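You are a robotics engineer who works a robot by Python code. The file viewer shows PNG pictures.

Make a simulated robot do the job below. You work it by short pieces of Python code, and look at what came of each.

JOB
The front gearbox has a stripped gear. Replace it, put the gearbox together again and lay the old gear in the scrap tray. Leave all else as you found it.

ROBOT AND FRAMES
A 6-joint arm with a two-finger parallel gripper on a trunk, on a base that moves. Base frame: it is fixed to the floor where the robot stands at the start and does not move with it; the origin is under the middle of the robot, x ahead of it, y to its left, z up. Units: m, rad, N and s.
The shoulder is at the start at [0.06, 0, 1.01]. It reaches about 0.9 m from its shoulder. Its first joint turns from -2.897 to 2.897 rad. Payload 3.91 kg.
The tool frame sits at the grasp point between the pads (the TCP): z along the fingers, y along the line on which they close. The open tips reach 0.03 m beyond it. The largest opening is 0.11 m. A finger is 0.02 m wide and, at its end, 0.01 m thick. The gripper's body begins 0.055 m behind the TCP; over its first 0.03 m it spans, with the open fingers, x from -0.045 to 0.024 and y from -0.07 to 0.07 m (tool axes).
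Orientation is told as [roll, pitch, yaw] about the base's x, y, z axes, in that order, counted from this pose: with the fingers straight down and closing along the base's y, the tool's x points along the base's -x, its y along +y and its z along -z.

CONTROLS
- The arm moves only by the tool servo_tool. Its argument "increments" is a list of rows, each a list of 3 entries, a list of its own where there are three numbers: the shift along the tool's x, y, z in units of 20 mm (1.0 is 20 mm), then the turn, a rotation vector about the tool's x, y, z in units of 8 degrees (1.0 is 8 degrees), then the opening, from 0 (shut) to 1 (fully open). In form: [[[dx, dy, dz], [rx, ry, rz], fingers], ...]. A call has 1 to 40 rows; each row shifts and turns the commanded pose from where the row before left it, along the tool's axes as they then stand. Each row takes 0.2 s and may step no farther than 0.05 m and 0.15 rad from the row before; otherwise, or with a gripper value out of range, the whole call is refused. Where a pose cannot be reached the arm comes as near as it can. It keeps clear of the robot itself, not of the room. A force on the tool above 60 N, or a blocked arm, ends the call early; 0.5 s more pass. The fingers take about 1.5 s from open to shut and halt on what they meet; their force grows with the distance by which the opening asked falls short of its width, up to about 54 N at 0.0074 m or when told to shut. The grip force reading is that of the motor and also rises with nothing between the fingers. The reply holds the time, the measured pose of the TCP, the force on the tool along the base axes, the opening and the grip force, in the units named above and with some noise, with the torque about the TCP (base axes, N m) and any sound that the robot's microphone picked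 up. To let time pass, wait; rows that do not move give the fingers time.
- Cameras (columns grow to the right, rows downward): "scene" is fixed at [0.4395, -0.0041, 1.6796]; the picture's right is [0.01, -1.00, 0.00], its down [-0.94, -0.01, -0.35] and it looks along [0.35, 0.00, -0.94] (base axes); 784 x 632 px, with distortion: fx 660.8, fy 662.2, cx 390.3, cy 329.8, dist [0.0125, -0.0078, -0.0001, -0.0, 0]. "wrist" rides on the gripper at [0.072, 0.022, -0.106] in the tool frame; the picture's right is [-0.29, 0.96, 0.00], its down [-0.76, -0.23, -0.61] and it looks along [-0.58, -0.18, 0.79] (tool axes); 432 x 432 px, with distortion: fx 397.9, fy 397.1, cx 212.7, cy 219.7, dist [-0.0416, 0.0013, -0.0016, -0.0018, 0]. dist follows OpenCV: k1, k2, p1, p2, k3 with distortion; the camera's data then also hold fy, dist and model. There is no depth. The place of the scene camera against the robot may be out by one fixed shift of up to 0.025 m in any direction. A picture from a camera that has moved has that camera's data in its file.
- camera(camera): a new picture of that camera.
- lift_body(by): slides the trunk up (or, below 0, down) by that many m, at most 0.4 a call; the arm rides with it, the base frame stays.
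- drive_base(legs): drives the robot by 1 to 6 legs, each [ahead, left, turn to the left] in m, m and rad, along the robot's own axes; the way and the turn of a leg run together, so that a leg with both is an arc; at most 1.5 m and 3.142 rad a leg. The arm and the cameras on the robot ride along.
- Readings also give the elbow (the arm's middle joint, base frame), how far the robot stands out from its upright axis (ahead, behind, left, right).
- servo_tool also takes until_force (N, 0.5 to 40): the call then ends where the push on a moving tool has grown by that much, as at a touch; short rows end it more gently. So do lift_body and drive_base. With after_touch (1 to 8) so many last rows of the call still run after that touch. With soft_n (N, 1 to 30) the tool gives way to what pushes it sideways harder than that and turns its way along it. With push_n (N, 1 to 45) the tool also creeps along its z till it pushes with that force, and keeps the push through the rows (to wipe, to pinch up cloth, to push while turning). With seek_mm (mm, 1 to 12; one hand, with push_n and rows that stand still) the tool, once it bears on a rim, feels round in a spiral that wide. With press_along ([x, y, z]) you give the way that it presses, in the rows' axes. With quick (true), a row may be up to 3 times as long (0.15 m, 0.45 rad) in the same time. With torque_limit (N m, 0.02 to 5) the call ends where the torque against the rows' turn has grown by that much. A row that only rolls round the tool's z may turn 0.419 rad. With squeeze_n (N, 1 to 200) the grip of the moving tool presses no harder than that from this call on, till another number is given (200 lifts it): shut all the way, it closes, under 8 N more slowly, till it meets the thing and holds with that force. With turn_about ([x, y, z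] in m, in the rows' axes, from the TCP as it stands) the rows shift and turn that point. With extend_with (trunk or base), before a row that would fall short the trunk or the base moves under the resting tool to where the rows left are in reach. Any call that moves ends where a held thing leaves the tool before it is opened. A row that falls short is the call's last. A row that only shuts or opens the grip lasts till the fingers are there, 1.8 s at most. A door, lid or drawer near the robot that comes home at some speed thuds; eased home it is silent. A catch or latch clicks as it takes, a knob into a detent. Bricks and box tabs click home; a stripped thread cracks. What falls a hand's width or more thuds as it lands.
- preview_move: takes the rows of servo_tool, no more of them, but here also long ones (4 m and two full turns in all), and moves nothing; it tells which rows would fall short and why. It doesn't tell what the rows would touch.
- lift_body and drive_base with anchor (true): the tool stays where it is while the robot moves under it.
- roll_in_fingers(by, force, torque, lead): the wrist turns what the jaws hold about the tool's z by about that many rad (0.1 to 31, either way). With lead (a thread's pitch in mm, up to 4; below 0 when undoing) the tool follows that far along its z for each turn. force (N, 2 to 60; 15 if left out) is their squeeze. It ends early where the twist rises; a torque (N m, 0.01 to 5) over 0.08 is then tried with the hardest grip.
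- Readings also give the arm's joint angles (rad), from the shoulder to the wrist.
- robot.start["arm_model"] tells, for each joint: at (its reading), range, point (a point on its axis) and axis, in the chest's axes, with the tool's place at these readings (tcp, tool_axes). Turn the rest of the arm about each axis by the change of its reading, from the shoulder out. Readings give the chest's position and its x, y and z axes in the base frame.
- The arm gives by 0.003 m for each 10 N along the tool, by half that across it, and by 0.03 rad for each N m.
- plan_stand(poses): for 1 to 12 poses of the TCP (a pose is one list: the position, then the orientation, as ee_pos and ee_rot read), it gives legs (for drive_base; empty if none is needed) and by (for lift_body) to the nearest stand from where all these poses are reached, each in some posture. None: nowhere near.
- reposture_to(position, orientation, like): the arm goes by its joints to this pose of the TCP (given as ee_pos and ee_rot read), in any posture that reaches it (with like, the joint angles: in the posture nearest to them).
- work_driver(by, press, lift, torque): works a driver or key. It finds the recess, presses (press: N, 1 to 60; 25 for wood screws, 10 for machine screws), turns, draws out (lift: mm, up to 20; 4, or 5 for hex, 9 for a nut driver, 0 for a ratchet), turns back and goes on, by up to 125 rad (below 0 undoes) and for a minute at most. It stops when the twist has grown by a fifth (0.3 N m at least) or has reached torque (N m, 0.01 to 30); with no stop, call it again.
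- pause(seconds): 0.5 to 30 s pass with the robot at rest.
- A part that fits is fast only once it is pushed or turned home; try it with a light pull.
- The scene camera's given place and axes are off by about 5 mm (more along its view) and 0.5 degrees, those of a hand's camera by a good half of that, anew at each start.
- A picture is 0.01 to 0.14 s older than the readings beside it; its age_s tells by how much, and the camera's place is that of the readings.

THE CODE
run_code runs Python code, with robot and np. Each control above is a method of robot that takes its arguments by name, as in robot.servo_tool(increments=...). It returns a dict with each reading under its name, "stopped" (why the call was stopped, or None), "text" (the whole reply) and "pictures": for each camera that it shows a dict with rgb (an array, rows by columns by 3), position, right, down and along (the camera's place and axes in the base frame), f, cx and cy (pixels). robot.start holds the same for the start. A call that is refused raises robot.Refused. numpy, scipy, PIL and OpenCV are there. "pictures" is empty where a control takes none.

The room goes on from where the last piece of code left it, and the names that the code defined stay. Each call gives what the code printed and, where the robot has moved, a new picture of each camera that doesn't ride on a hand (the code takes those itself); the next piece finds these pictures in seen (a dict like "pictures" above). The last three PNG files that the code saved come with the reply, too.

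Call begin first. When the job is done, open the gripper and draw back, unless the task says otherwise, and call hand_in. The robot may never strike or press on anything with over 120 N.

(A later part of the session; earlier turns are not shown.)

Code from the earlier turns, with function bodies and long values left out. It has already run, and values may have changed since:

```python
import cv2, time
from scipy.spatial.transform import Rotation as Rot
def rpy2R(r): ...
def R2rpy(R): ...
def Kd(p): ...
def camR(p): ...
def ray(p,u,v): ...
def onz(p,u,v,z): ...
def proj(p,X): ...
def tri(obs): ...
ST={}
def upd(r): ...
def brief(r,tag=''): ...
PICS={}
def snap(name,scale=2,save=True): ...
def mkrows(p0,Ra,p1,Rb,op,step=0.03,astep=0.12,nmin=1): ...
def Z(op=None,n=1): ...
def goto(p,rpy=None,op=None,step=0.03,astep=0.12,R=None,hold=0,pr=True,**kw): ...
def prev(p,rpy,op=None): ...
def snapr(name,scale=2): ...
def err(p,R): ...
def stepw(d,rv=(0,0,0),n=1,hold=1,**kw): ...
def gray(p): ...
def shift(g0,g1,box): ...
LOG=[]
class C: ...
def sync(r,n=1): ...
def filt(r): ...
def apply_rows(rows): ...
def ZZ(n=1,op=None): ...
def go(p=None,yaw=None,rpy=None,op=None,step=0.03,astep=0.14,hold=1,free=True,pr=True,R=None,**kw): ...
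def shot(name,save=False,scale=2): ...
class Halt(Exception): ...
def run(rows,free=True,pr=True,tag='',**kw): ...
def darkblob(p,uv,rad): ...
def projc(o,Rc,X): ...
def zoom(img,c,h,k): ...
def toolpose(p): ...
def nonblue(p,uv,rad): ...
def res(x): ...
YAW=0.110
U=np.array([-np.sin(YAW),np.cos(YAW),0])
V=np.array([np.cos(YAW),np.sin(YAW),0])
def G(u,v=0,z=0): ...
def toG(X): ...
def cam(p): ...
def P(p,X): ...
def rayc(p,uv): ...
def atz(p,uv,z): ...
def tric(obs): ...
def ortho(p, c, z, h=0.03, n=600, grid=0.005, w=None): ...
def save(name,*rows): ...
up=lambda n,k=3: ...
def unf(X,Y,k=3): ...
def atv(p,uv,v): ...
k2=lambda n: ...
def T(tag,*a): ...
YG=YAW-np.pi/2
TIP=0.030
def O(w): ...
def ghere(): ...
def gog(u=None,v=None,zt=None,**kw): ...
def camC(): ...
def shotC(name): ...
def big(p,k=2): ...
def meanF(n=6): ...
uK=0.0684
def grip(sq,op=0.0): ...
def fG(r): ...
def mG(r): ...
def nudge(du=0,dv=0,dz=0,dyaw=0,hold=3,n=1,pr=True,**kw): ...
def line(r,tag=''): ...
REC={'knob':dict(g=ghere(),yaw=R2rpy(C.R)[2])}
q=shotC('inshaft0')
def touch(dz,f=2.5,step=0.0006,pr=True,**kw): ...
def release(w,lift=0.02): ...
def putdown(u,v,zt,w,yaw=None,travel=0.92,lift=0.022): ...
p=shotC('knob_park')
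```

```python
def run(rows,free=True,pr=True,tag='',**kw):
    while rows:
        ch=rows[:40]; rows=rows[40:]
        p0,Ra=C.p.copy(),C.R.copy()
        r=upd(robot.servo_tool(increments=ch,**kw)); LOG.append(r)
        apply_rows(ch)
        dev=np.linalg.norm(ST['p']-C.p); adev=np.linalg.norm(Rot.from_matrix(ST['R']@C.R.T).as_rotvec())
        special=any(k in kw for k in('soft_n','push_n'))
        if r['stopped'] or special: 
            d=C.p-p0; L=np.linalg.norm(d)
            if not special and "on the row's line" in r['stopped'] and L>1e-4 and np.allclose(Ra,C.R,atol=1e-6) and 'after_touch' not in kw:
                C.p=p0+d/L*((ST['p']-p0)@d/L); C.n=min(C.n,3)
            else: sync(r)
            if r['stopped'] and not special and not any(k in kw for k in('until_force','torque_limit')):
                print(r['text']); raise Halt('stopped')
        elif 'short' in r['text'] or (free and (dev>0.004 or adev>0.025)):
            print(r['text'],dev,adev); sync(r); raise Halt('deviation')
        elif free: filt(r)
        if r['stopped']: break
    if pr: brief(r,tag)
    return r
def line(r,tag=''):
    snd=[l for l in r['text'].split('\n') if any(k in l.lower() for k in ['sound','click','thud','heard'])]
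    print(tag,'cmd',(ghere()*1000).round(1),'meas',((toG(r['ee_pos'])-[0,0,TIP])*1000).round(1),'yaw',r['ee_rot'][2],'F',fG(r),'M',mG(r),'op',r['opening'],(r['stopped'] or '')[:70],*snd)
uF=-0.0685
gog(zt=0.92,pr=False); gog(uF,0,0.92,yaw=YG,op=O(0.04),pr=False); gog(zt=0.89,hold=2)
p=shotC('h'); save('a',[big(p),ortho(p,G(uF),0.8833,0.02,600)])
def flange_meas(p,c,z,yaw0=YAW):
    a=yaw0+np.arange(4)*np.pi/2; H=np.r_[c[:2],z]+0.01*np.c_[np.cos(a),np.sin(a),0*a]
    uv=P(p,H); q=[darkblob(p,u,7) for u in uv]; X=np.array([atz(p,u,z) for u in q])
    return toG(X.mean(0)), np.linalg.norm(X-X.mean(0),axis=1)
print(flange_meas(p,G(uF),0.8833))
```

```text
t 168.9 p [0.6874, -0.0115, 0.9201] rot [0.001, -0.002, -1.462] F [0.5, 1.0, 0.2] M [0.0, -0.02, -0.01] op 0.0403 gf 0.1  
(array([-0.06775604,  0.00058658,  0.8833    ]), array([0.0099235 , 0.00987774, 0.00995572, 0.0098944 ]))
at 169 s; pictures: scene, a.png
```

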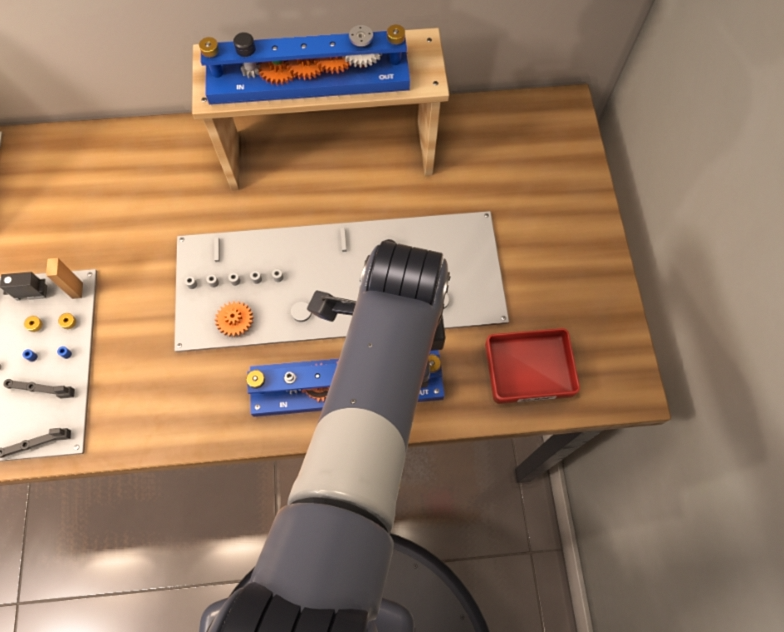

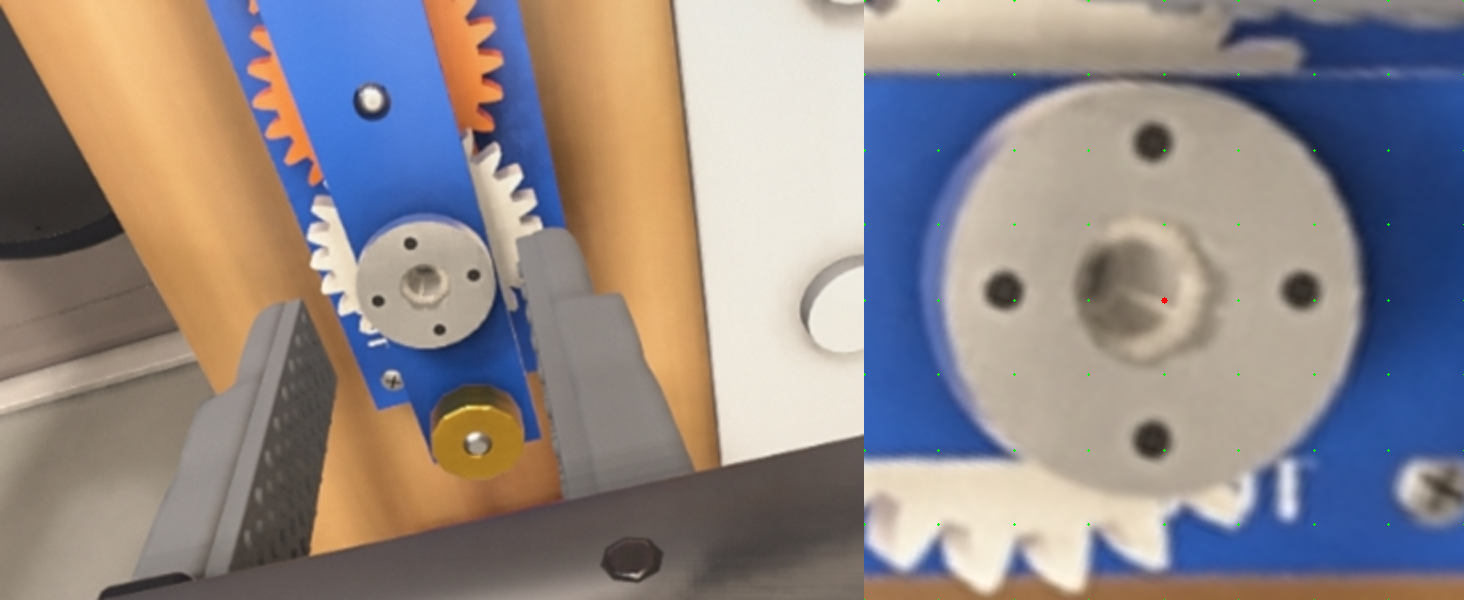

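```python
def pull(total,step=0.0015,fmax=15):
    for i in range(int(round(total/step))):
        r=nudge(dz=step)
        if fG(r)[2]<-fmax: raise Halt('pull force')
gog(uF+0.0004,0.0004,0.875,step=0.004,until_force=5,hold=2)
F=grip(25)
REC['flange']=dict(g=ghere(),yaw=R2rpy(C.R)[2]); PICS['flange_on']=shotC('h')
pull(0.015)
gog(zt=0.905,step=0.005); gog(zt=0.92,hold=2)
p=shotC('flange_hand')
gog(u=uF-0.025,zt=0.91,hold=2); q=shotC('outshaft0')
save('a',[big(p),big(q)],[ortho(p,G(uF),0.880,0.012,600,0.002),ortho(q,G(uF),0.880,0.012,600,0.002)])
```

```text
t 170.3 p [0.6873, -0.0096, 0.9055] rot [0.001, -0.002, -1.462] F [0.5, -0.3, 0.0] M [0.0, -0.01, -0.01] op 0.0403 gf 0.1  
meanF [-0.66, -0.3, 3.23] M [0.0, 0.01, -0.01] op 0.0266 gf 26.1 p [-0.0686  0.0016  0.8756] cmd [-0.0681  0.0002  0.8751]
 cmd [-68.1   0.2 876.6] meas [-68.4   1.7 875.7] yaw -1.462 F [-0.6 -0.9  1.3] M [ 0.05 -0.02 -0.02] op 0.0266 
 cmd [-68.1   0.2 878.1] meas [-67.2   1.5 876.2] yaw -1.462 F [-0.1 -1.3 -0.6] M [0.07 0.01 0.01] op 0.0266 
 cmd [-68.1   0.2 879.6] meas [-67.1   1.2 876.4] yaw -1.462 F [-1.   0.5 -4.5] M [-0.06  0.04  0.04] op 0.0266 
 cmd [-68.1   0.2 881.1] meas [-67.8   0.1 880.7] yaw -1.462 F [ 0.2  0.1 -0.1] M [ 0.01 -0.02  0.07] op 0.0266  heard: pop
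 cmd [-68.1   0.2 882.6] meas [-68.    0.9 881.3] yaw -1.462 F [ 0.3  0.1 -0.3] M [-0.    0.01  0.06] op 0.0266 
 cmd [-68.1   0.2 884.1] meas [-70.    0.9 883.5] yaw -1.462 F [-0.2 -0.3 -0.4] M [ 0.01 -0.02  0.01] op 0.0266 
 cmd [-68.1   0.2 885.6] meas [-68.    0.9 884.2] yaw -1.462 F [-0.4 -0.1  0.2] M [ 0.02  0.   -0.02] op 0.0266 
 cmd [-68.1   0.2 887.1] meas [-68.8   1.  886.2] yaw -1.462 F [ 0.  -0.1 -0.4] M [ 0.01  0.01 -0.01] op 0.0266 
 cmd [-68.1   0.2 888.6] meas [-68.1   0.8 888.3] yaw -1.462 F [-0.2  0.1  0.2] M [ 0.   -0.01 -0.03] op 0.0266 
 cmd [-68.1   0.2 890.1] meas [-68.7   0.3 888.9] yaw -1.462 F [-0.3  0.3  0.3] M [0.04 0.01 0.02] op 0.0266 
 t 183.6 p [0.6887, -0.0084, 0.936] rot [0.002, -0.003, -1.462] F [-0.6, 0.0, -0.3] M [-0.02, 0.04, -0.01] op 0.0266 gf 26.2  
 t 184.3 p [0.6897, -0.01, 0.9491] rot [0.001, -0.001, -1.462] F [-0.3, -0.4, 0.1] M [0.02, -0.02, 0.0] op 0.0266 gf 26.1  
 t 185.2 p [0.6919, -0.0358, 0.9396] rot [0.001, -0.003, -1.462] F [-0.2, -0.8, -0.6] M [-0.03, 0.0, 0.01] op 0.0266 gf 26.0
at 185 s; pictures: scene, a.png
```

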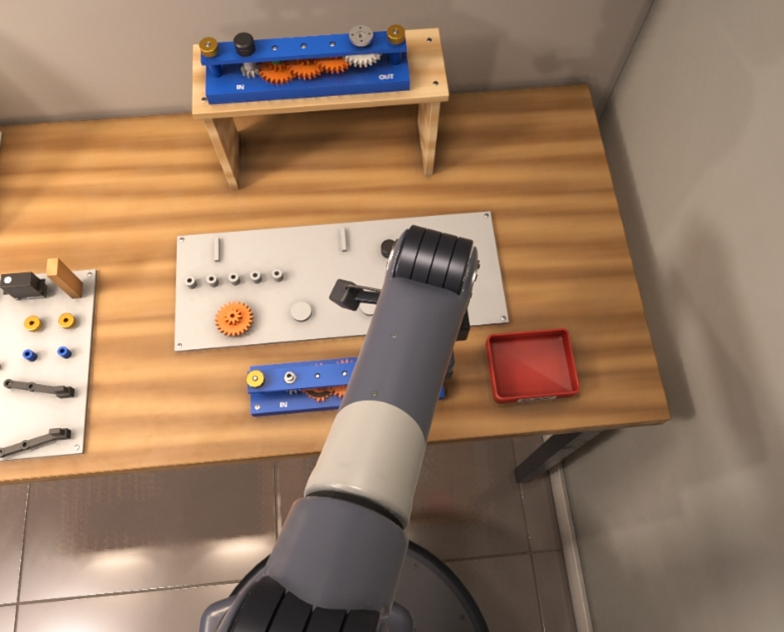

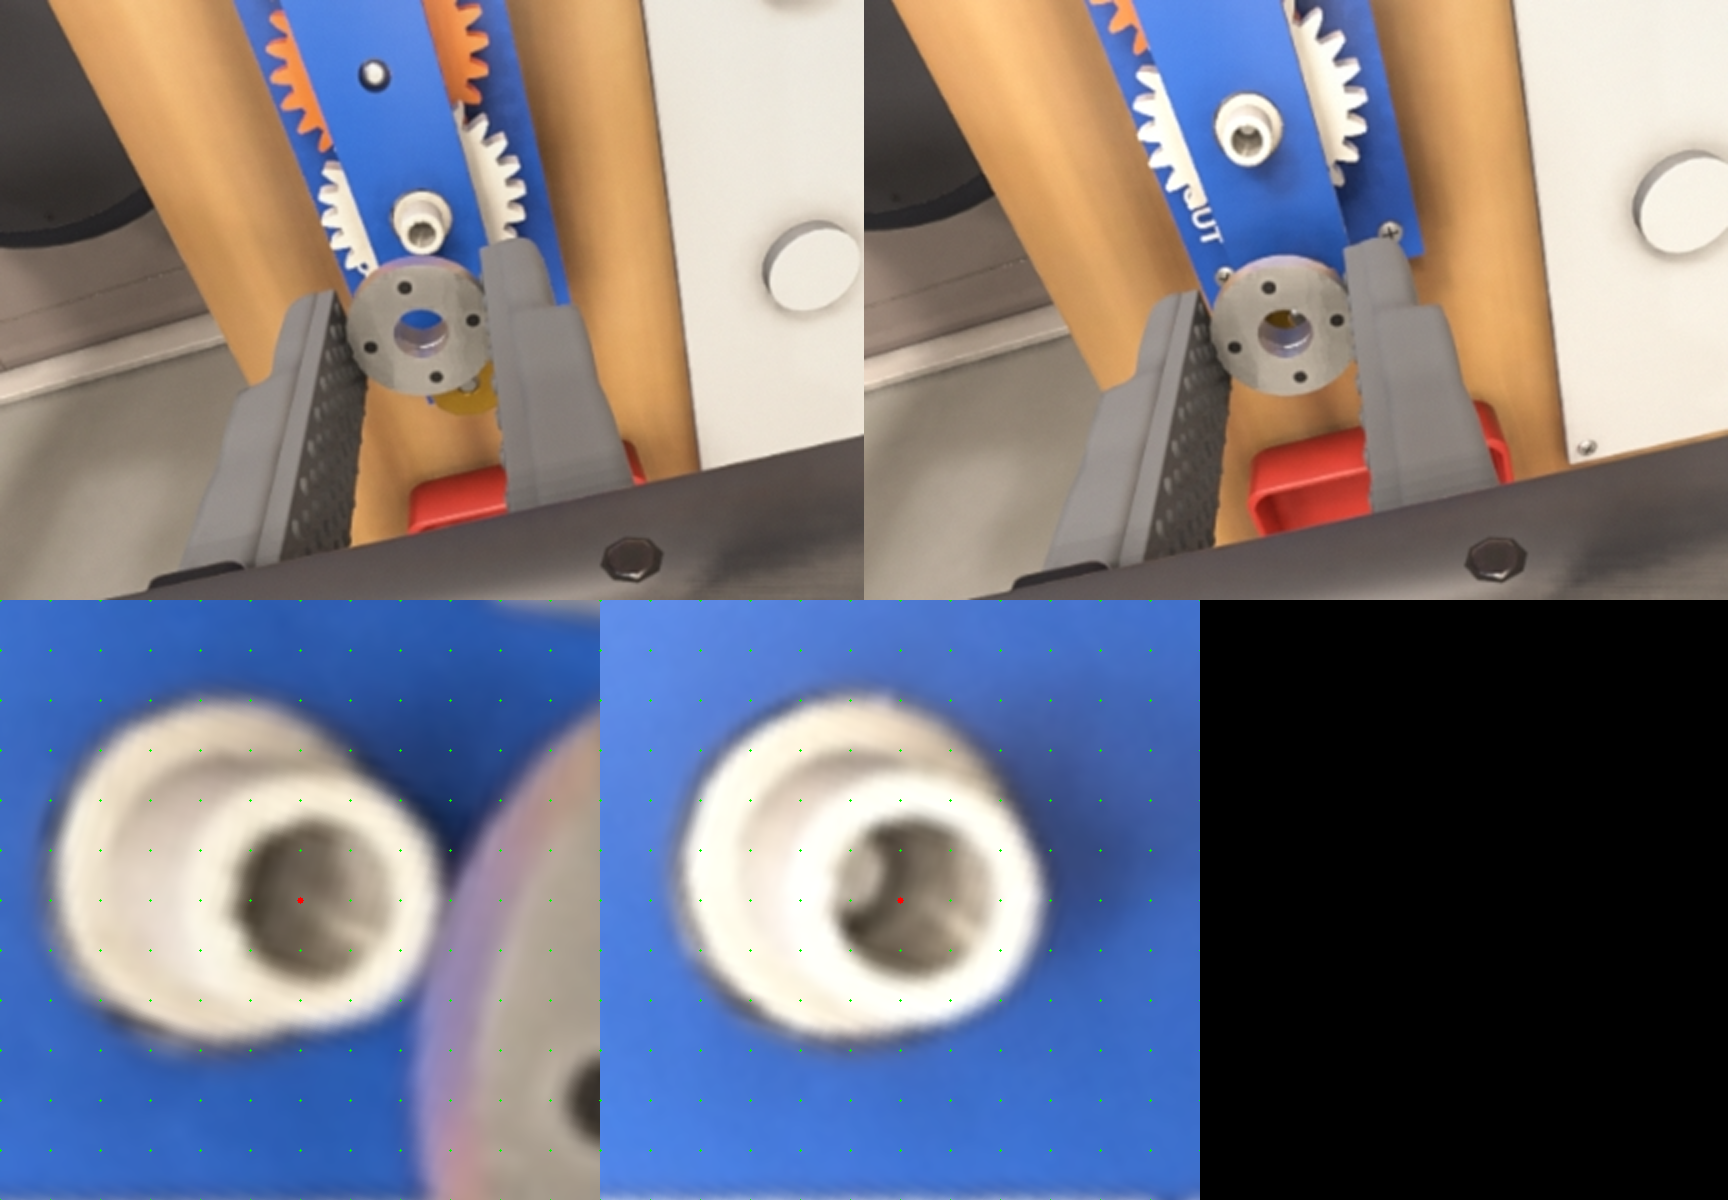

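```python
REC['flange']['park']=putdown(-0.12,0.19,0.828,0.038); REC['flange']['pyaw']=R2rpy(C.R)[2]
p=shotC('flange_park'); print(flange_meas(p,G(-0.12,0.19),0.836))
uR=-0.1098;uL=0.110
gog(zt=0.92,pr=False); gog(uR,0,0.92,yaw=YG+np.radians(15),op=O(0.034),pr=False); gog(zt=0.89,hold=2)
q=shotC('h'); save('a',[big(p),ortho(p,G(-0.12,0.19),0.836,0.02,600)],[big(q),ortho(q,G(uR),0.8835,0.02,600)])
```

```text
touch cmd [-120.3  190.1  829.4] meas [-120.8  191.   829.4] yaw -1.462 F [ 0.1  0.4 -0.8] M [-0.02 -0.01  0.01] op 0.0266 stopped in row 10: the force on the tool changed by as much as was ask
 cmd [-120.3  190.1  829.4] meas [-120.8  191.1  829.5] yaw -1.462 F [ 0.  -0.1 -0.3] M [0.01 0.01 0.02] op 0.0266 
open cmd [-120.3  190.1  829.4] meas [-120.7  191.   829.7] yaw -1.462 F [-0.1  0.3 -0.2] M [ 0.    0.   -0.03] op 0.0378 
up cmd [-120.3  189.9  851.2] meas [-120.3  189.4  850.5] yaw -1.462 F [ 0.3 -0.2 -0.1] M [0.02 0.   0.  ] op 0.0378 
(array([-0.12127785,  0.19015083,  0.836     ]), array([0.01002177, 0.00999451, 0.01001465, 0.01001141]))
 t 200.6 p [0.6939, -0.0495, 0.9184] rot [0.003, 0.003, -1.198] F [-1.0, 0.8, -0.1] M [-0.04, 0.0, 0.01] op 0.0339 gf 0.0
at 201 s; pictures: scene, a.png
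```

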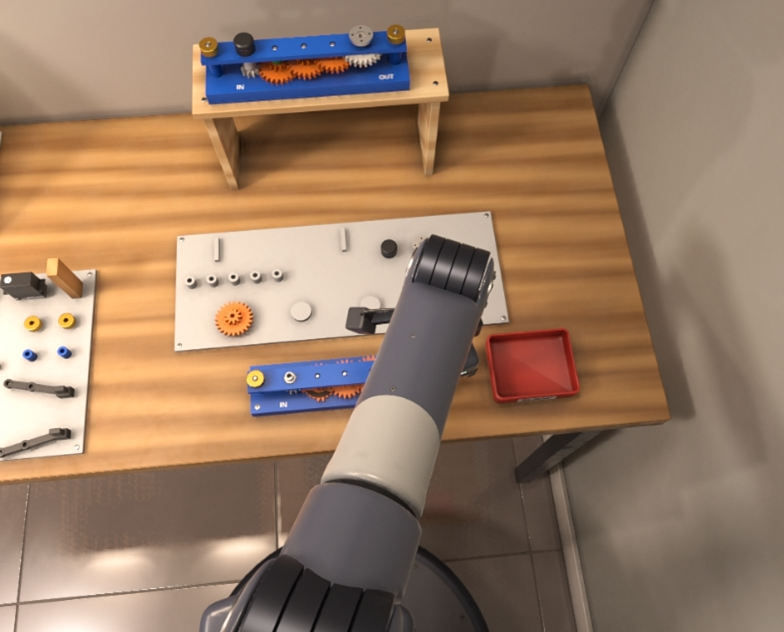

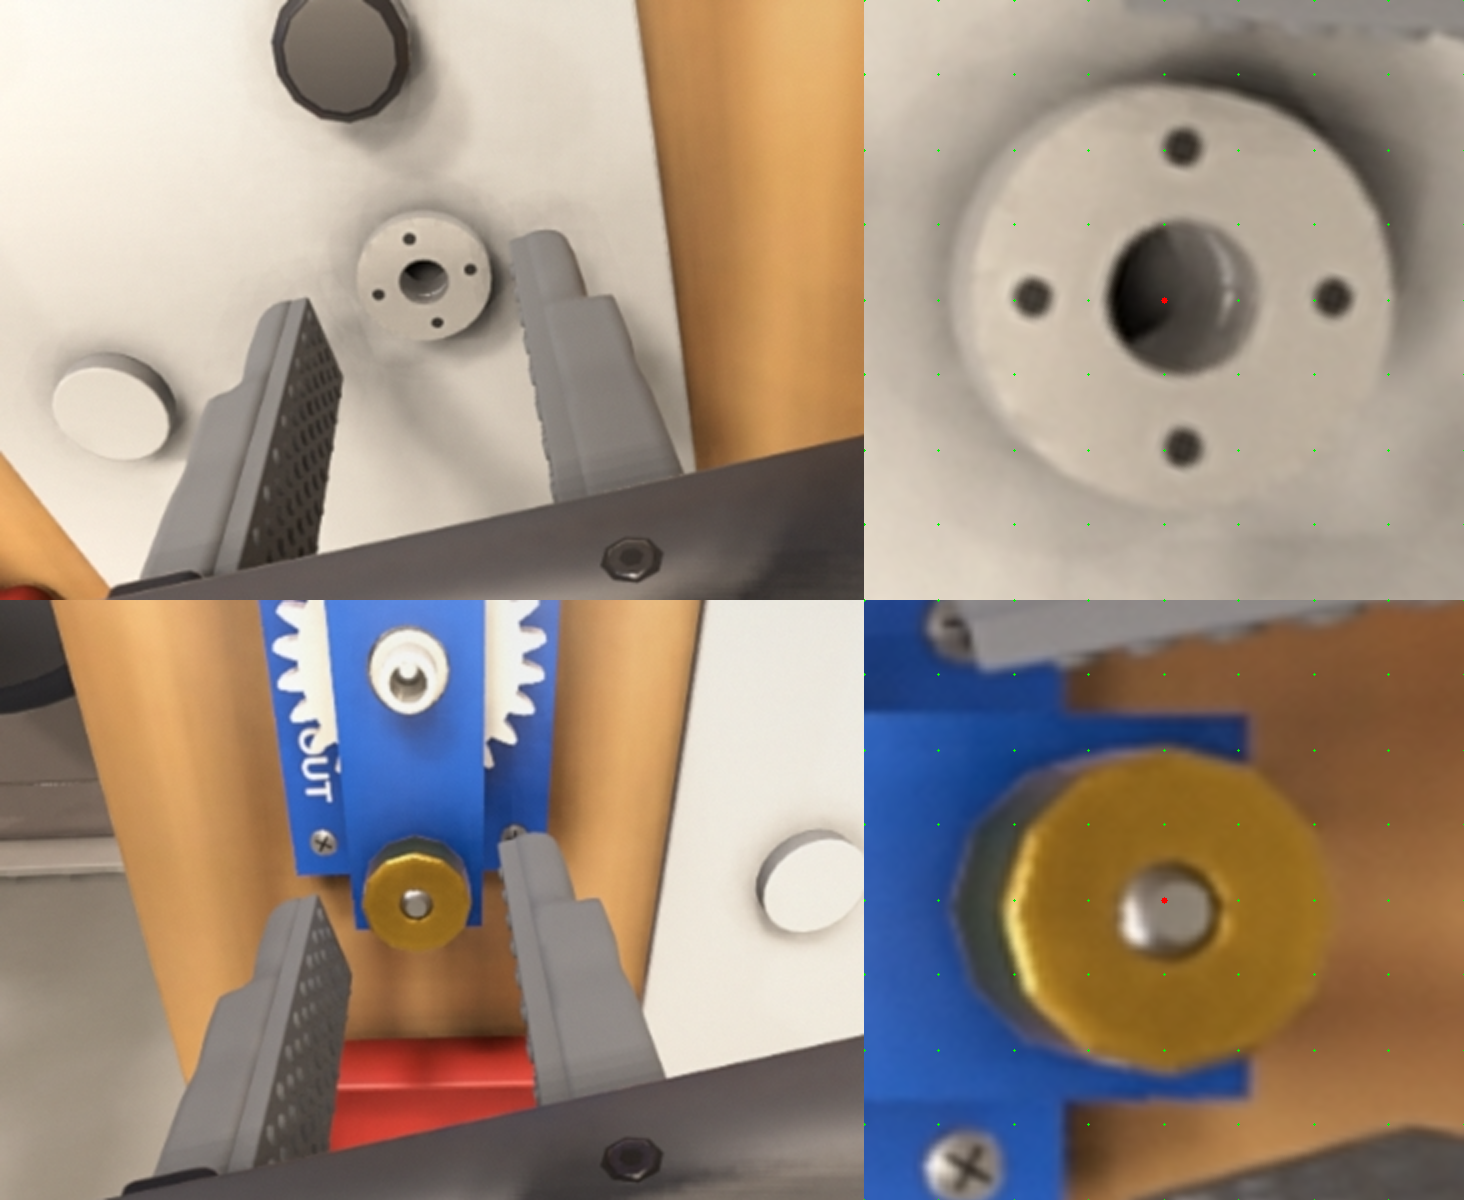

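```python
gog(uR-0.0002,-0.0005,0.8755,step=0.004,until_force=5,hold=2)
F=grip(40)
PICS['nutR_on']=shotC('h'); REC['nutR']=dict(g=ghere(),yaw=R2rpy(C.R)[2])
for a in [0.02]*4+[0.1]*3+[0.4]*7:
    r=nudge(dyaw=a)
    if abs(mG(r)[2])>0.8 or abs(fG(r)[2])>15: break
p=shotC('h'); save('a',[big(PICS['nutR_on']),big(p)])
```

```text
t 202.0 p [0.6915, -0.0524, 0.9038] rot [0.003, 0.003, -1.198] F [-0.4, 0.5, -0.4] M [-0.01, 0.0, 0.0] op 0.0339 gf 0.1  
meanF [1.96, 2.42, 0.81] M [0.06, 0.0, 0.07] op 0.02 gf 32.5 p [-0.1098 -0.0006  0.8739] cmd [-0.1101 -0.0006  0.8753]
 cmd [-110.1   -0.6  875.3] meas [-110.    -0.5  873.9] yaw -1.178 F [ 1.8  2.2 -0.2] M [0.01 0.04 0.02] op 0.0202 
 cmd [-110.1   -0.6  875.3] meas [-109.9   -0.5  873.9] yaw -1.158 F [-0.5  2.3  0.1] M [-0.   -0.06  0.03] op 0.0201 
 cmd [-110.1   -0.6  875.3] meas [-110.    -0.4  873.9] yaw -1.14 F [1.5 2.5 0.1] M [-0.03  0.03  0.05] op 0.0198 
 cmd [-110.1   -0.6  875.3] meas [-110.    -0.4  873.9] yaw -1.121 F [-0.3  2.1 -0.3] M [ 0.05  0.02 -0.04] op 0.0197 
 cmd [-110.1   -0.6  875.3] meas [-109.8   -0.5  874. ] yaw -1.02 F [-0.3  2.4  1. ] M [-0.05 -0.02 -0.05] op 0.0193 
 cmd [-110.1   -0.6  875.3] meas [-109.7   -0.3  874. ] yaw -0.92 F [-0.7  1.9  1.1] M [ 0.01  0.   -0.11] op 0.0193 
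 cmd [-110.1   -0.6  875.3] meas [-109.6   -0.2  874. ] yaw -0.821 F [-0.4  2.4  1.2] M [ 0.03 -0.04 -0.02] op 0.0193 
 cmd [-110.1   -0.6  875.3] meas [-109.3   -0.1  874. ] yaw -0.421 F [-1.1  2.6  0.2] M [-0.03 -0.03 -0.06] op 0.0193 
 cmd [-110.1   -0.6  875.3] meas [-111.     0.4  874.6] yaw -0.018 F [2.1 3.  1.9] M [ 0.01 -0.03 -0.02] op 0.0193 
 cmd [-110.1   -0.6  875.3] meas [-110.8    0.4  874.6] yaw 0.381 F [2.  2.5 1.5] M [ 0.03 -0.04 -0.02] op 0.0193 
 cmd [-110.1   -0.6  875.3] meas [-110.6    0.4  874.7] yaw 0.781 F [1.9 2.7 1.4] M [ 0.01 -0.04 -0.02] op 0.0193 
 cmd [-110.1   -0.6  875.3] meas [-110.5    0.2  874.7] yaw 1.182 F [4.1 3.  1.6] M [-0.01  0.19 -0.01] op 0.0193 
 cmd [-110.1   -0.6  875.3] meas [-110.5   -0.   874.8] yaw 1.584 F [3.7 0.6 1.6] M [-0.05  0.23 -0.02] op 0.0193 
 cmd [-110.1   -0.6  875.3] meas [-107.3   -0.5  874.3] yaw 1.98 F [4.  0.1 1.5] M [-0.05  0.17 -0.02] op 0.0193
at 222 s; pictures: scene, a.png
```

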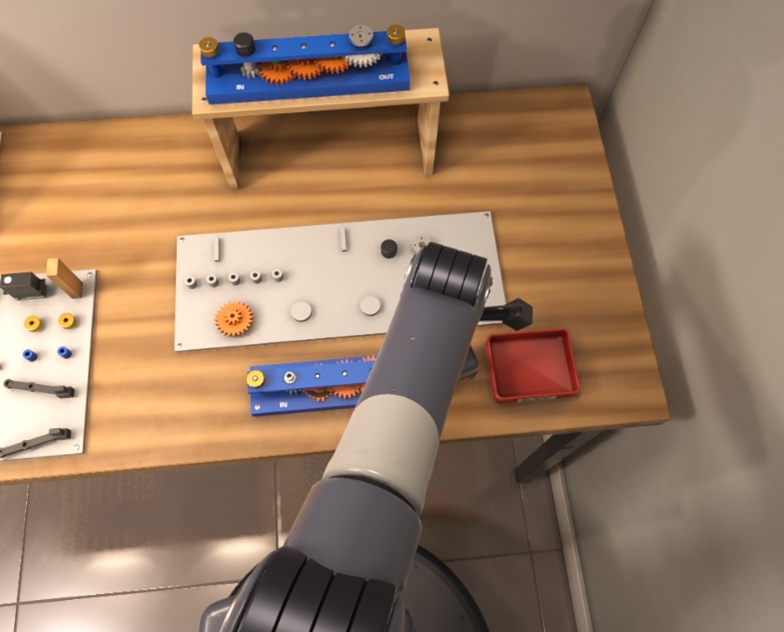

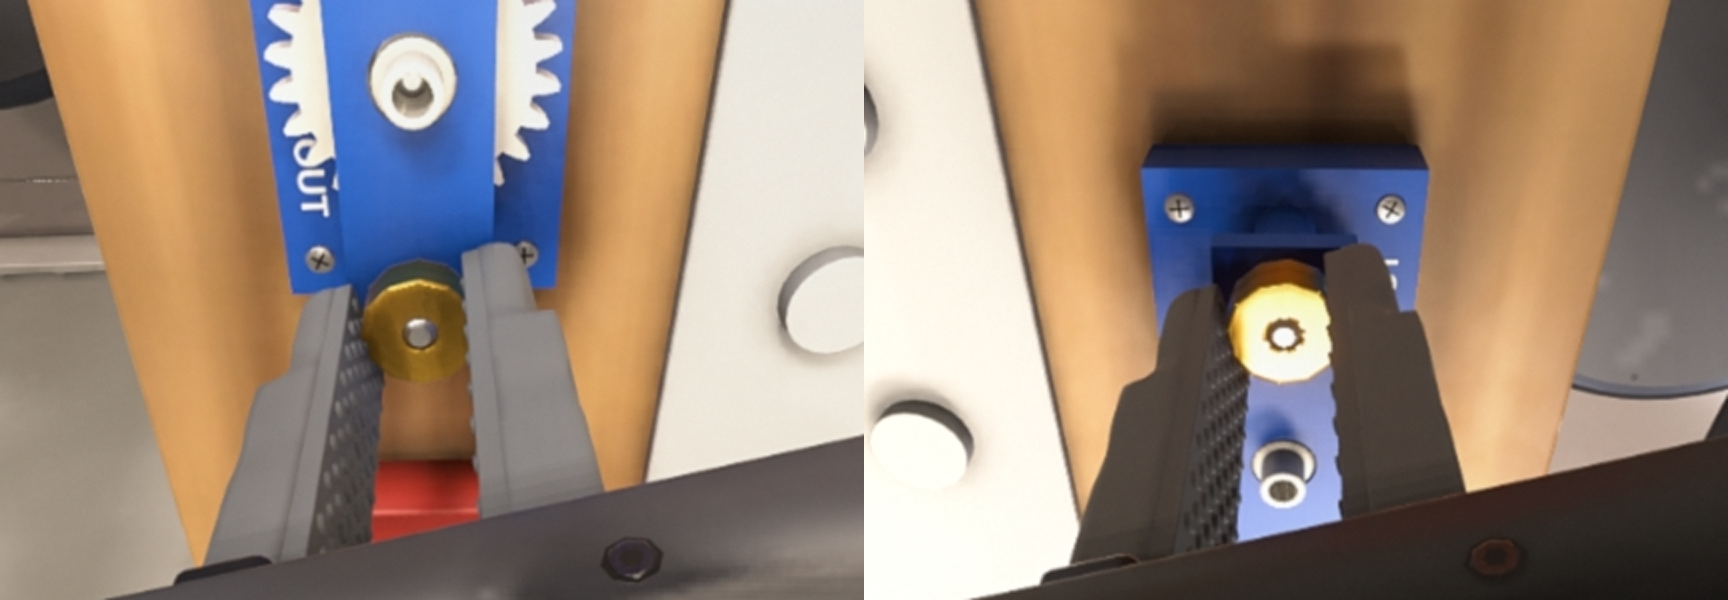

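```python
release(0.030,lift=0)
gog(uR+0.0001,-0.0001,0.876,yaw=R2rpy(C.R)[2]-np.radians(150),astep=0.14,hold=2)
r=upd(robot.roll_in_fingers(by=-12.5,force=20,lead=-1.0)); print(r['text']); sync(r)
C.op=r['opening']/0.11
p=shotC('h'); save('a',big(p)); print(ghere())
```

```text
open cmd [-110.1   -0.6  875.3] meas [-107.6   -0.4  874.1] yaw 1.982 F [ 0.1 -0.  -0.1] M [ 0.01 -0.01  0.02] op 0.0305 
 t 227.4 p [0.6937, -0.0526, 0.9059] rot [0.001, 0.005, -0.639] F [-0.8, 0.1, 0.0] M [0.0, 0.0, 0.01] op 0.0305 gf 0.1  
time: 286.7
ee_pos: [0.6928, -0.0519, 0.9081]
ee_rot: [-0.005, 0.006, -0.695]
wrist_force: [0.7, 0.1, -0.8]
mean force: [0.08, -0.07, -0.45]
moment: [-0.01, -0.02, -0.01]
opening: 0.0341
finger_force: 0.1
joint angles: [0.307, 0.335, 0.0, 1.55, -0.003, 1.262, 0.387]
elbow: [0.4002, 0.0458, 1.2442]
trunk travel left (down, up): [-0.332, 0.258]
robot x, y, heading: [0.2505, 0.0716, -0.002]
stands out: [0.497, 0.296, 0.296, 0.296]
chest position: [0.2525, 0.0716, 0.8916]
chest axes: [[1.0, 0.0001, -0.0005], [-0.0001, 1.0, -0.0002], [0.0005, 0.0002, 1.0]]
fingers rolled: -12.497
strokes: 6
[-0.1105 -0.      0.8781]
at 287 s; pictures: scene, a.png
```

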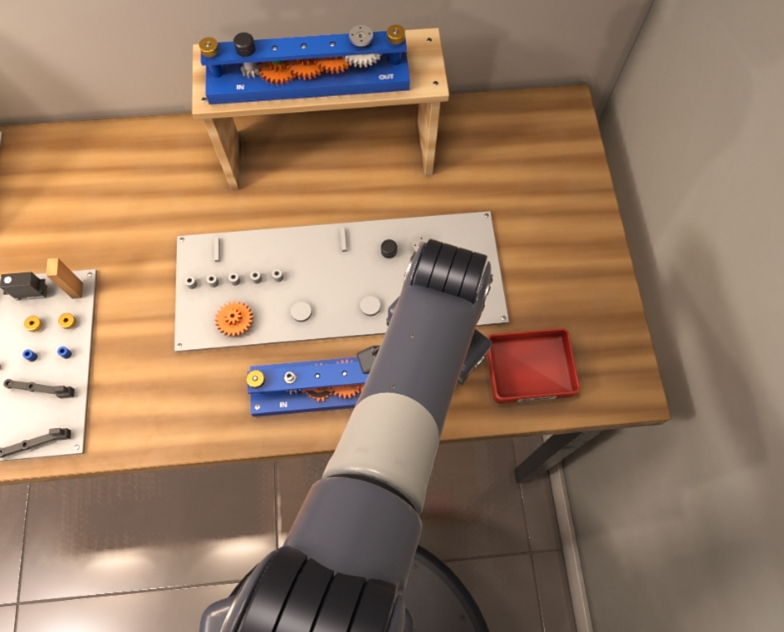

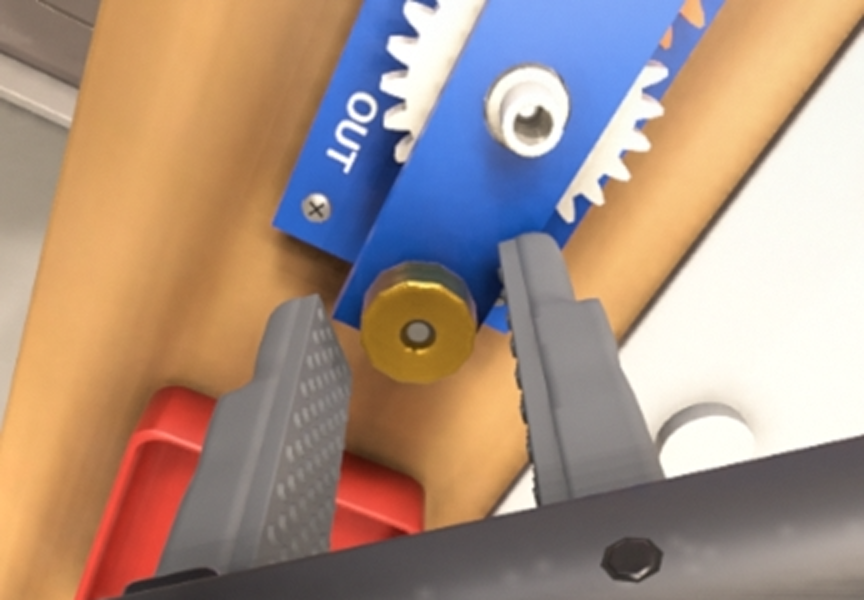

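```python
t0=time.time()
r=upd(robot.roll_in_fingers(by=-31,force=20,lead=-1.0)); print(r['text']); sync(r)
print(time.time()-t0)
p=shotC('h'); save('a',big(p)); print(ghere())
```

```text
time: 333.9
ee_pos: [0.6929, -0.0512, 0.9135]
ee_rot: [0.0, -0.002, 2.28]
wrist_force: [-0.3, -1.1, 0.5]
moment: [0.05, 0.01, 0.01]
opening: 0.0198
finger_force: 16.3
joint angles: [0.311, 0.325, 0.0, 1.545, 0.002, 1.274, -2.592]
elbow: [0.3971, 0.0433, 1.2487]
trunk travel left (down, up): [-0.332, 0.258]
robot x, y, heading: [0.2505, 0.0716, -0.002]
stands out: [0.499, 0.296, 0.296, 0.296]
chest position: [0.2525, 0.0716, 0.8916]
chest axes: [[1.0, 0.0001, -0.0005], [-0.0001, 1.0, -0.0002], [0.0005, 0.0002, 1.0]]
fingers rolled: -12.392
strokes: 5
stopped: it has come off its thread and is still held
22.136013746261597
[-0.1098  0.0001  0.8835]
at 334 s; pictures: scene, a.png
```

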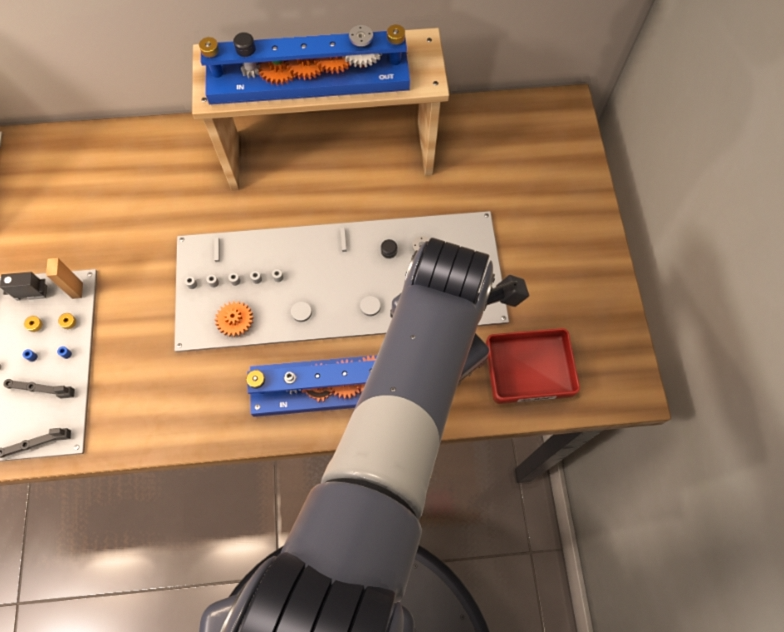

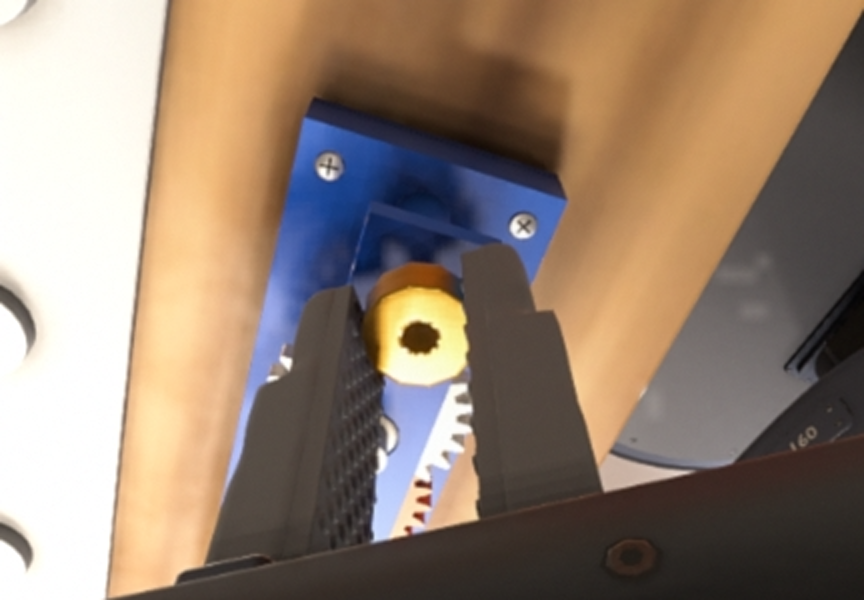

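```python
C.op=0.0
r=run(ZZ(3),free=False,pr=False,squeeze_n=20); line(r)
pull(0.009)
gog(zt=0.92,step=0.006,hold=2); p=shotC('nutR_hand')
gog(yaw=YG+np.radians(15),hold=2,pr=False); p2=shotC('nutR_hand2')
REC['nutR']['park']=putdown(-0.165,0.19,0.829,0.032); REC['nutR']['pyaw']=R2rpy(C.R)[2]
q=shotC('nutR_park'); save('a',[big(p),big(p2)],[big(q),ortho(q,G(-0.165,0.19),0.8365,0.02,600)])
```

```text
cmd [-109.8    0.1  883.5] meas [-109.8    0.1  883.5] yaw 2.28 F [ 0.   0.  -0.6] M [0.01 0.04 0.  ] op 0.0198 
 cmd [-109.8    0.1  885. ] meas [-108.4    0.7  885.4] yaw 2.28 F [-0.2 -0.1 -0.5] M [-0.03 -0.    0.  ] op 0.0198 
 cmd [-109.8    0.1  886.5] meas [-108.5   -0.   886.4] yaw 2.28 F [ 0.  -0.1 -0.4] M [-0.02  0.01  0.01] op 0.0198 
 cmd [-109.8    0.1  888. ] meas [-108.6   -0.7  888.9] yaw 2.28 F [-0.1  0.5 -0.3] M [-0.    0.01  0.  ] op 0.0198 
 cmd [-109.8    0.1  889.5] meas [-109.5   -0.5  889.6] yaw 2.28 F [-0.3  0.2 -0.4] M [-0.02  0.01  0.02] op 0.0198 
 cmd [-109.8    0.1  891. ] meas [-107.9   -1.7  892.4] yaw 2.28 F [ 0.4  0.1 -0.3] M [ 0.   -0.03  0.01] op 0.0198 
 cmd [-109.8    0.1  892.5] meas [-110.5   -0.2  892.4] yaw 2.28 F [ 0.3 -0.  -0.2] M [ 0.02 -0.01 -0.02] op 0.0198 
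 t 343.0 p [0.6929, -0.0502, 0.949] rot [0.0, 0.001, 2.281] F [0.7, 0.9, -1.6] M [-0.03, -0.01, 0.02] op 0.0198 gf 16.2  
touch cmd [-164.7  189.7  827.6] meas [-164.8  188.6  827.6] yaw -1.2 F [ 0.4 -1.4  0.3] M [-0.01  0.01 -0.01] op 0.0198 stopped in row 15: the force on the tool changed by as much as was ask
 cmd [-164.7  189.7  827.6] meas [-164.7  188.8  827.8] yaw -1.198 F [-0.1  0.2 -0. ] M [-0.02  0.02 -0.01] op 0.0198 
open cmd [-164.7  189.7  827.6] meas [-164.7  188.8  827.7] yaw -1.198 F [-0.4  0.3  0.1] M [-0.03 -0.02  0.03] op 0.032 
up cmd [-164.5  189.7  849.3] meas [-164.1  189.6  848.4] yaw -1.198 F [-0.1 -0.1  0.5] M [ 0.01 -0.02  0.01] op 0.032
at 363 s; pictures: scene, a.png
```

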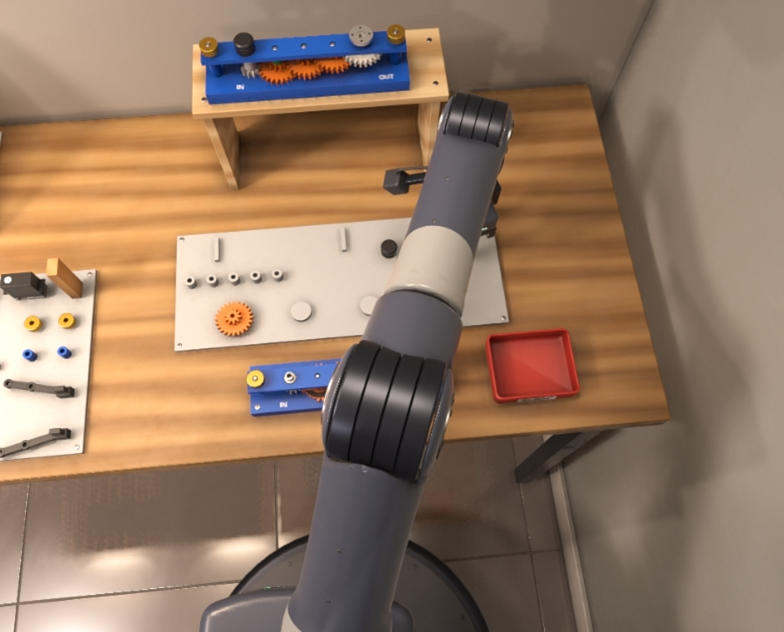

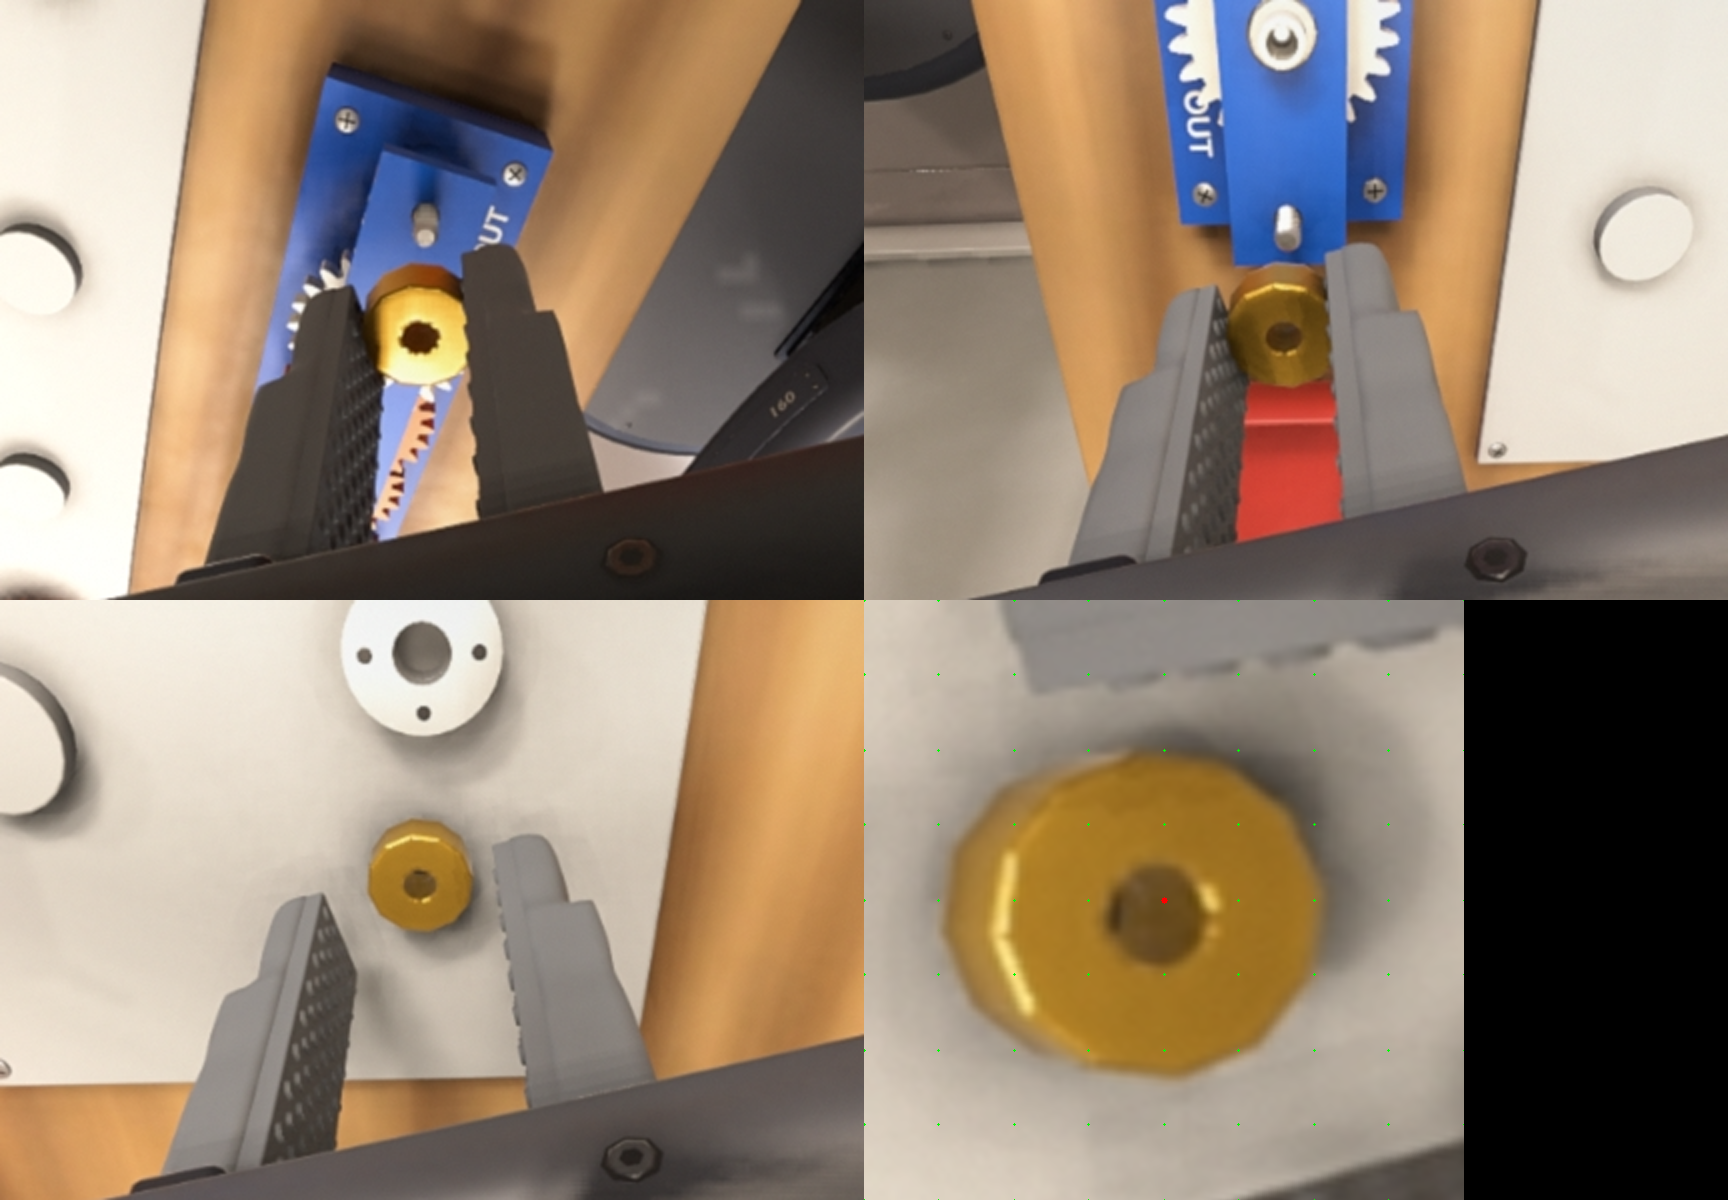

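```python
gog(zt=0.92,pr=False); gog(uL,0.0003,0.92,yaw=YG+np.radians(15),op=O(0.032),pr=False); gog(zt=0.89,hold=2)
q=shotC('h'); save('a',[big(q),ortho(q,G(uL),0.8835,0.02,600)])
```

```text
t 368.9 p [0.6683, 0.1663, 0.9209] rot [0.0, 0.0, -1.196] F [-0.4, 0.3, -0.3] M [-0.02, 0.03, 0.0] op 0.032 gf 0.0
at 369 s; pictures: scene, a.png
```

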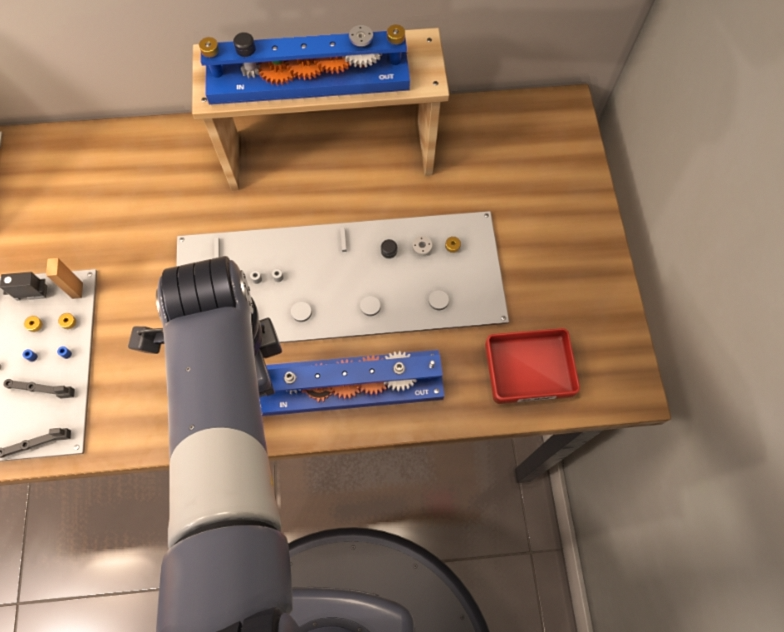

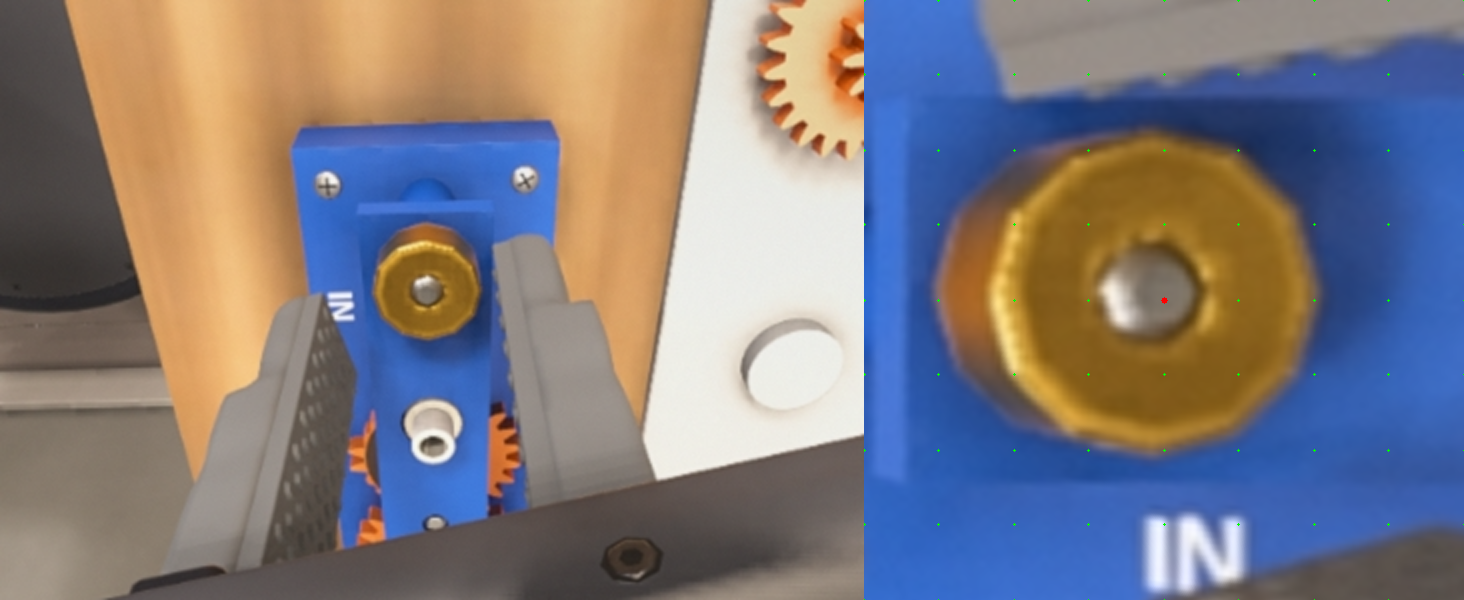

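```python
gog(uL+0.0006,0.0006,0.8755,step=0.004,until_force=5,hold=2)
F=grip(40)
PICS['nutL_on']=shotC('h'); REC['nutL']=dict(g=ghere(),yaw=R2rpy(C.R)[2])
for a in [0.05]*6+[0.2]:
    r=nudge(dyaw=a)
    if abs(mG(r)[2])>0.8 or abs(fG(r)[2])>15: raise Halt('x')
r=upd(robot.roll_in_fingers(by=-31,force=20,lead=-1.0)); print(r['text']); sync(r)
p=shotC('h'); save('a',big(p)); print(ghere())
```

```text
t 370.3 p [0.6686, 0.1686, 0.9047] rot [0.0, 0.0, -1.196] F [1.2, -0.2, -0.7] M [0.0, 0.0, 0.02] op 0.032 gf 0.2  
meanF [-1.75, 1.78, 1.24] M [0.05, -0.07, 0.05] op 0.0199 gf 32.1 p [0.1105 0.0004 0.8759] cmd [0.1107 0.0005 0.8754]
 cmd [110.7   0.5 875.4] meas [110.    0.6 875.9] yaw -1.152 F [ 0.9 -1.   1.4] M [-0.05  0.02  0.07] op 0.0199 
 cmd [110.7   0.5 875.4] meas [110.4   0.5 875.9] yaw -1.098 F [-0.8 -1.6  1.4] M [ 0.01  0.   -0.09] op 0.0197 
 cmd [110.7   0.5 875.4] meas [110.2   0.4 875.8] yaw -1.054 F [ 1.3 -1.7  1.7] M [-0.06  0.04 -0.02] op 0.0198 
 cmd [110.7   0.5 875.4] meas [110.2   0.4 875.8] yaw -1.004 F [ 1.8 -1.5  1.2] M [-0.02  0.03 -0.03] op 0.0198 
 cmd [110.7   0.5 875.4] meas [110.1   0.4 875.8] yaw -0.952 F [ 2.  -1.4  0.7] M [-0.02  0.02 -0.06] op 0.0198 
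 cmd [110.7   0.5 875.4] meas [110.1   0.4 875.8] yaw -0.902 F [ 2.3 -1.5  1. ] M [-0.03  0.05 -0.03] op 0.0198 
 cmd [110.7   0.5 875.4] meas [110.2   0.4 875.9] yaw -0.701 F [ 2.1 -0.9  1.4] M [0.02 0.01 0.  ] op 0.0198 
time: 451.3
ee_pos: [0.6691, 0.1669, 0.9098]
ee_rot: [0.002, -0.013, 2.788]
wrist_force: [0.5, -0.2, 0.0]
mean force: [-0.43, -0.51, 0.02]
moment: [-0.01, 0.0, 0.01]
opening: 0.0318
finger_force: 0.1
joint angles: [-0.26, 0.258, 0.0, 1.642, 0.007, 1.251, -2.529]
elbow: [0.3738, 0.0856, 1.2515]
trunk travel left (down, up): [-0.332, 0.258]
robot x, y, heading: [0.2505, 0.0716, -0.002]
stands out: [0.505, 0.296, 0.296, 0.296]
chest position: [0.2524, 0.072, 0.8916]
chest axes: [[1.0, 0.0001, -0.0004], [-0.0001, 1.0, -0.0006], [0.0004, 0.0006, 1.0]]
fingers rolled: -19.199
strokes: 7
[0.1096 0.0004 0.8798]
at 451 s; pictures: scene, a.png
```

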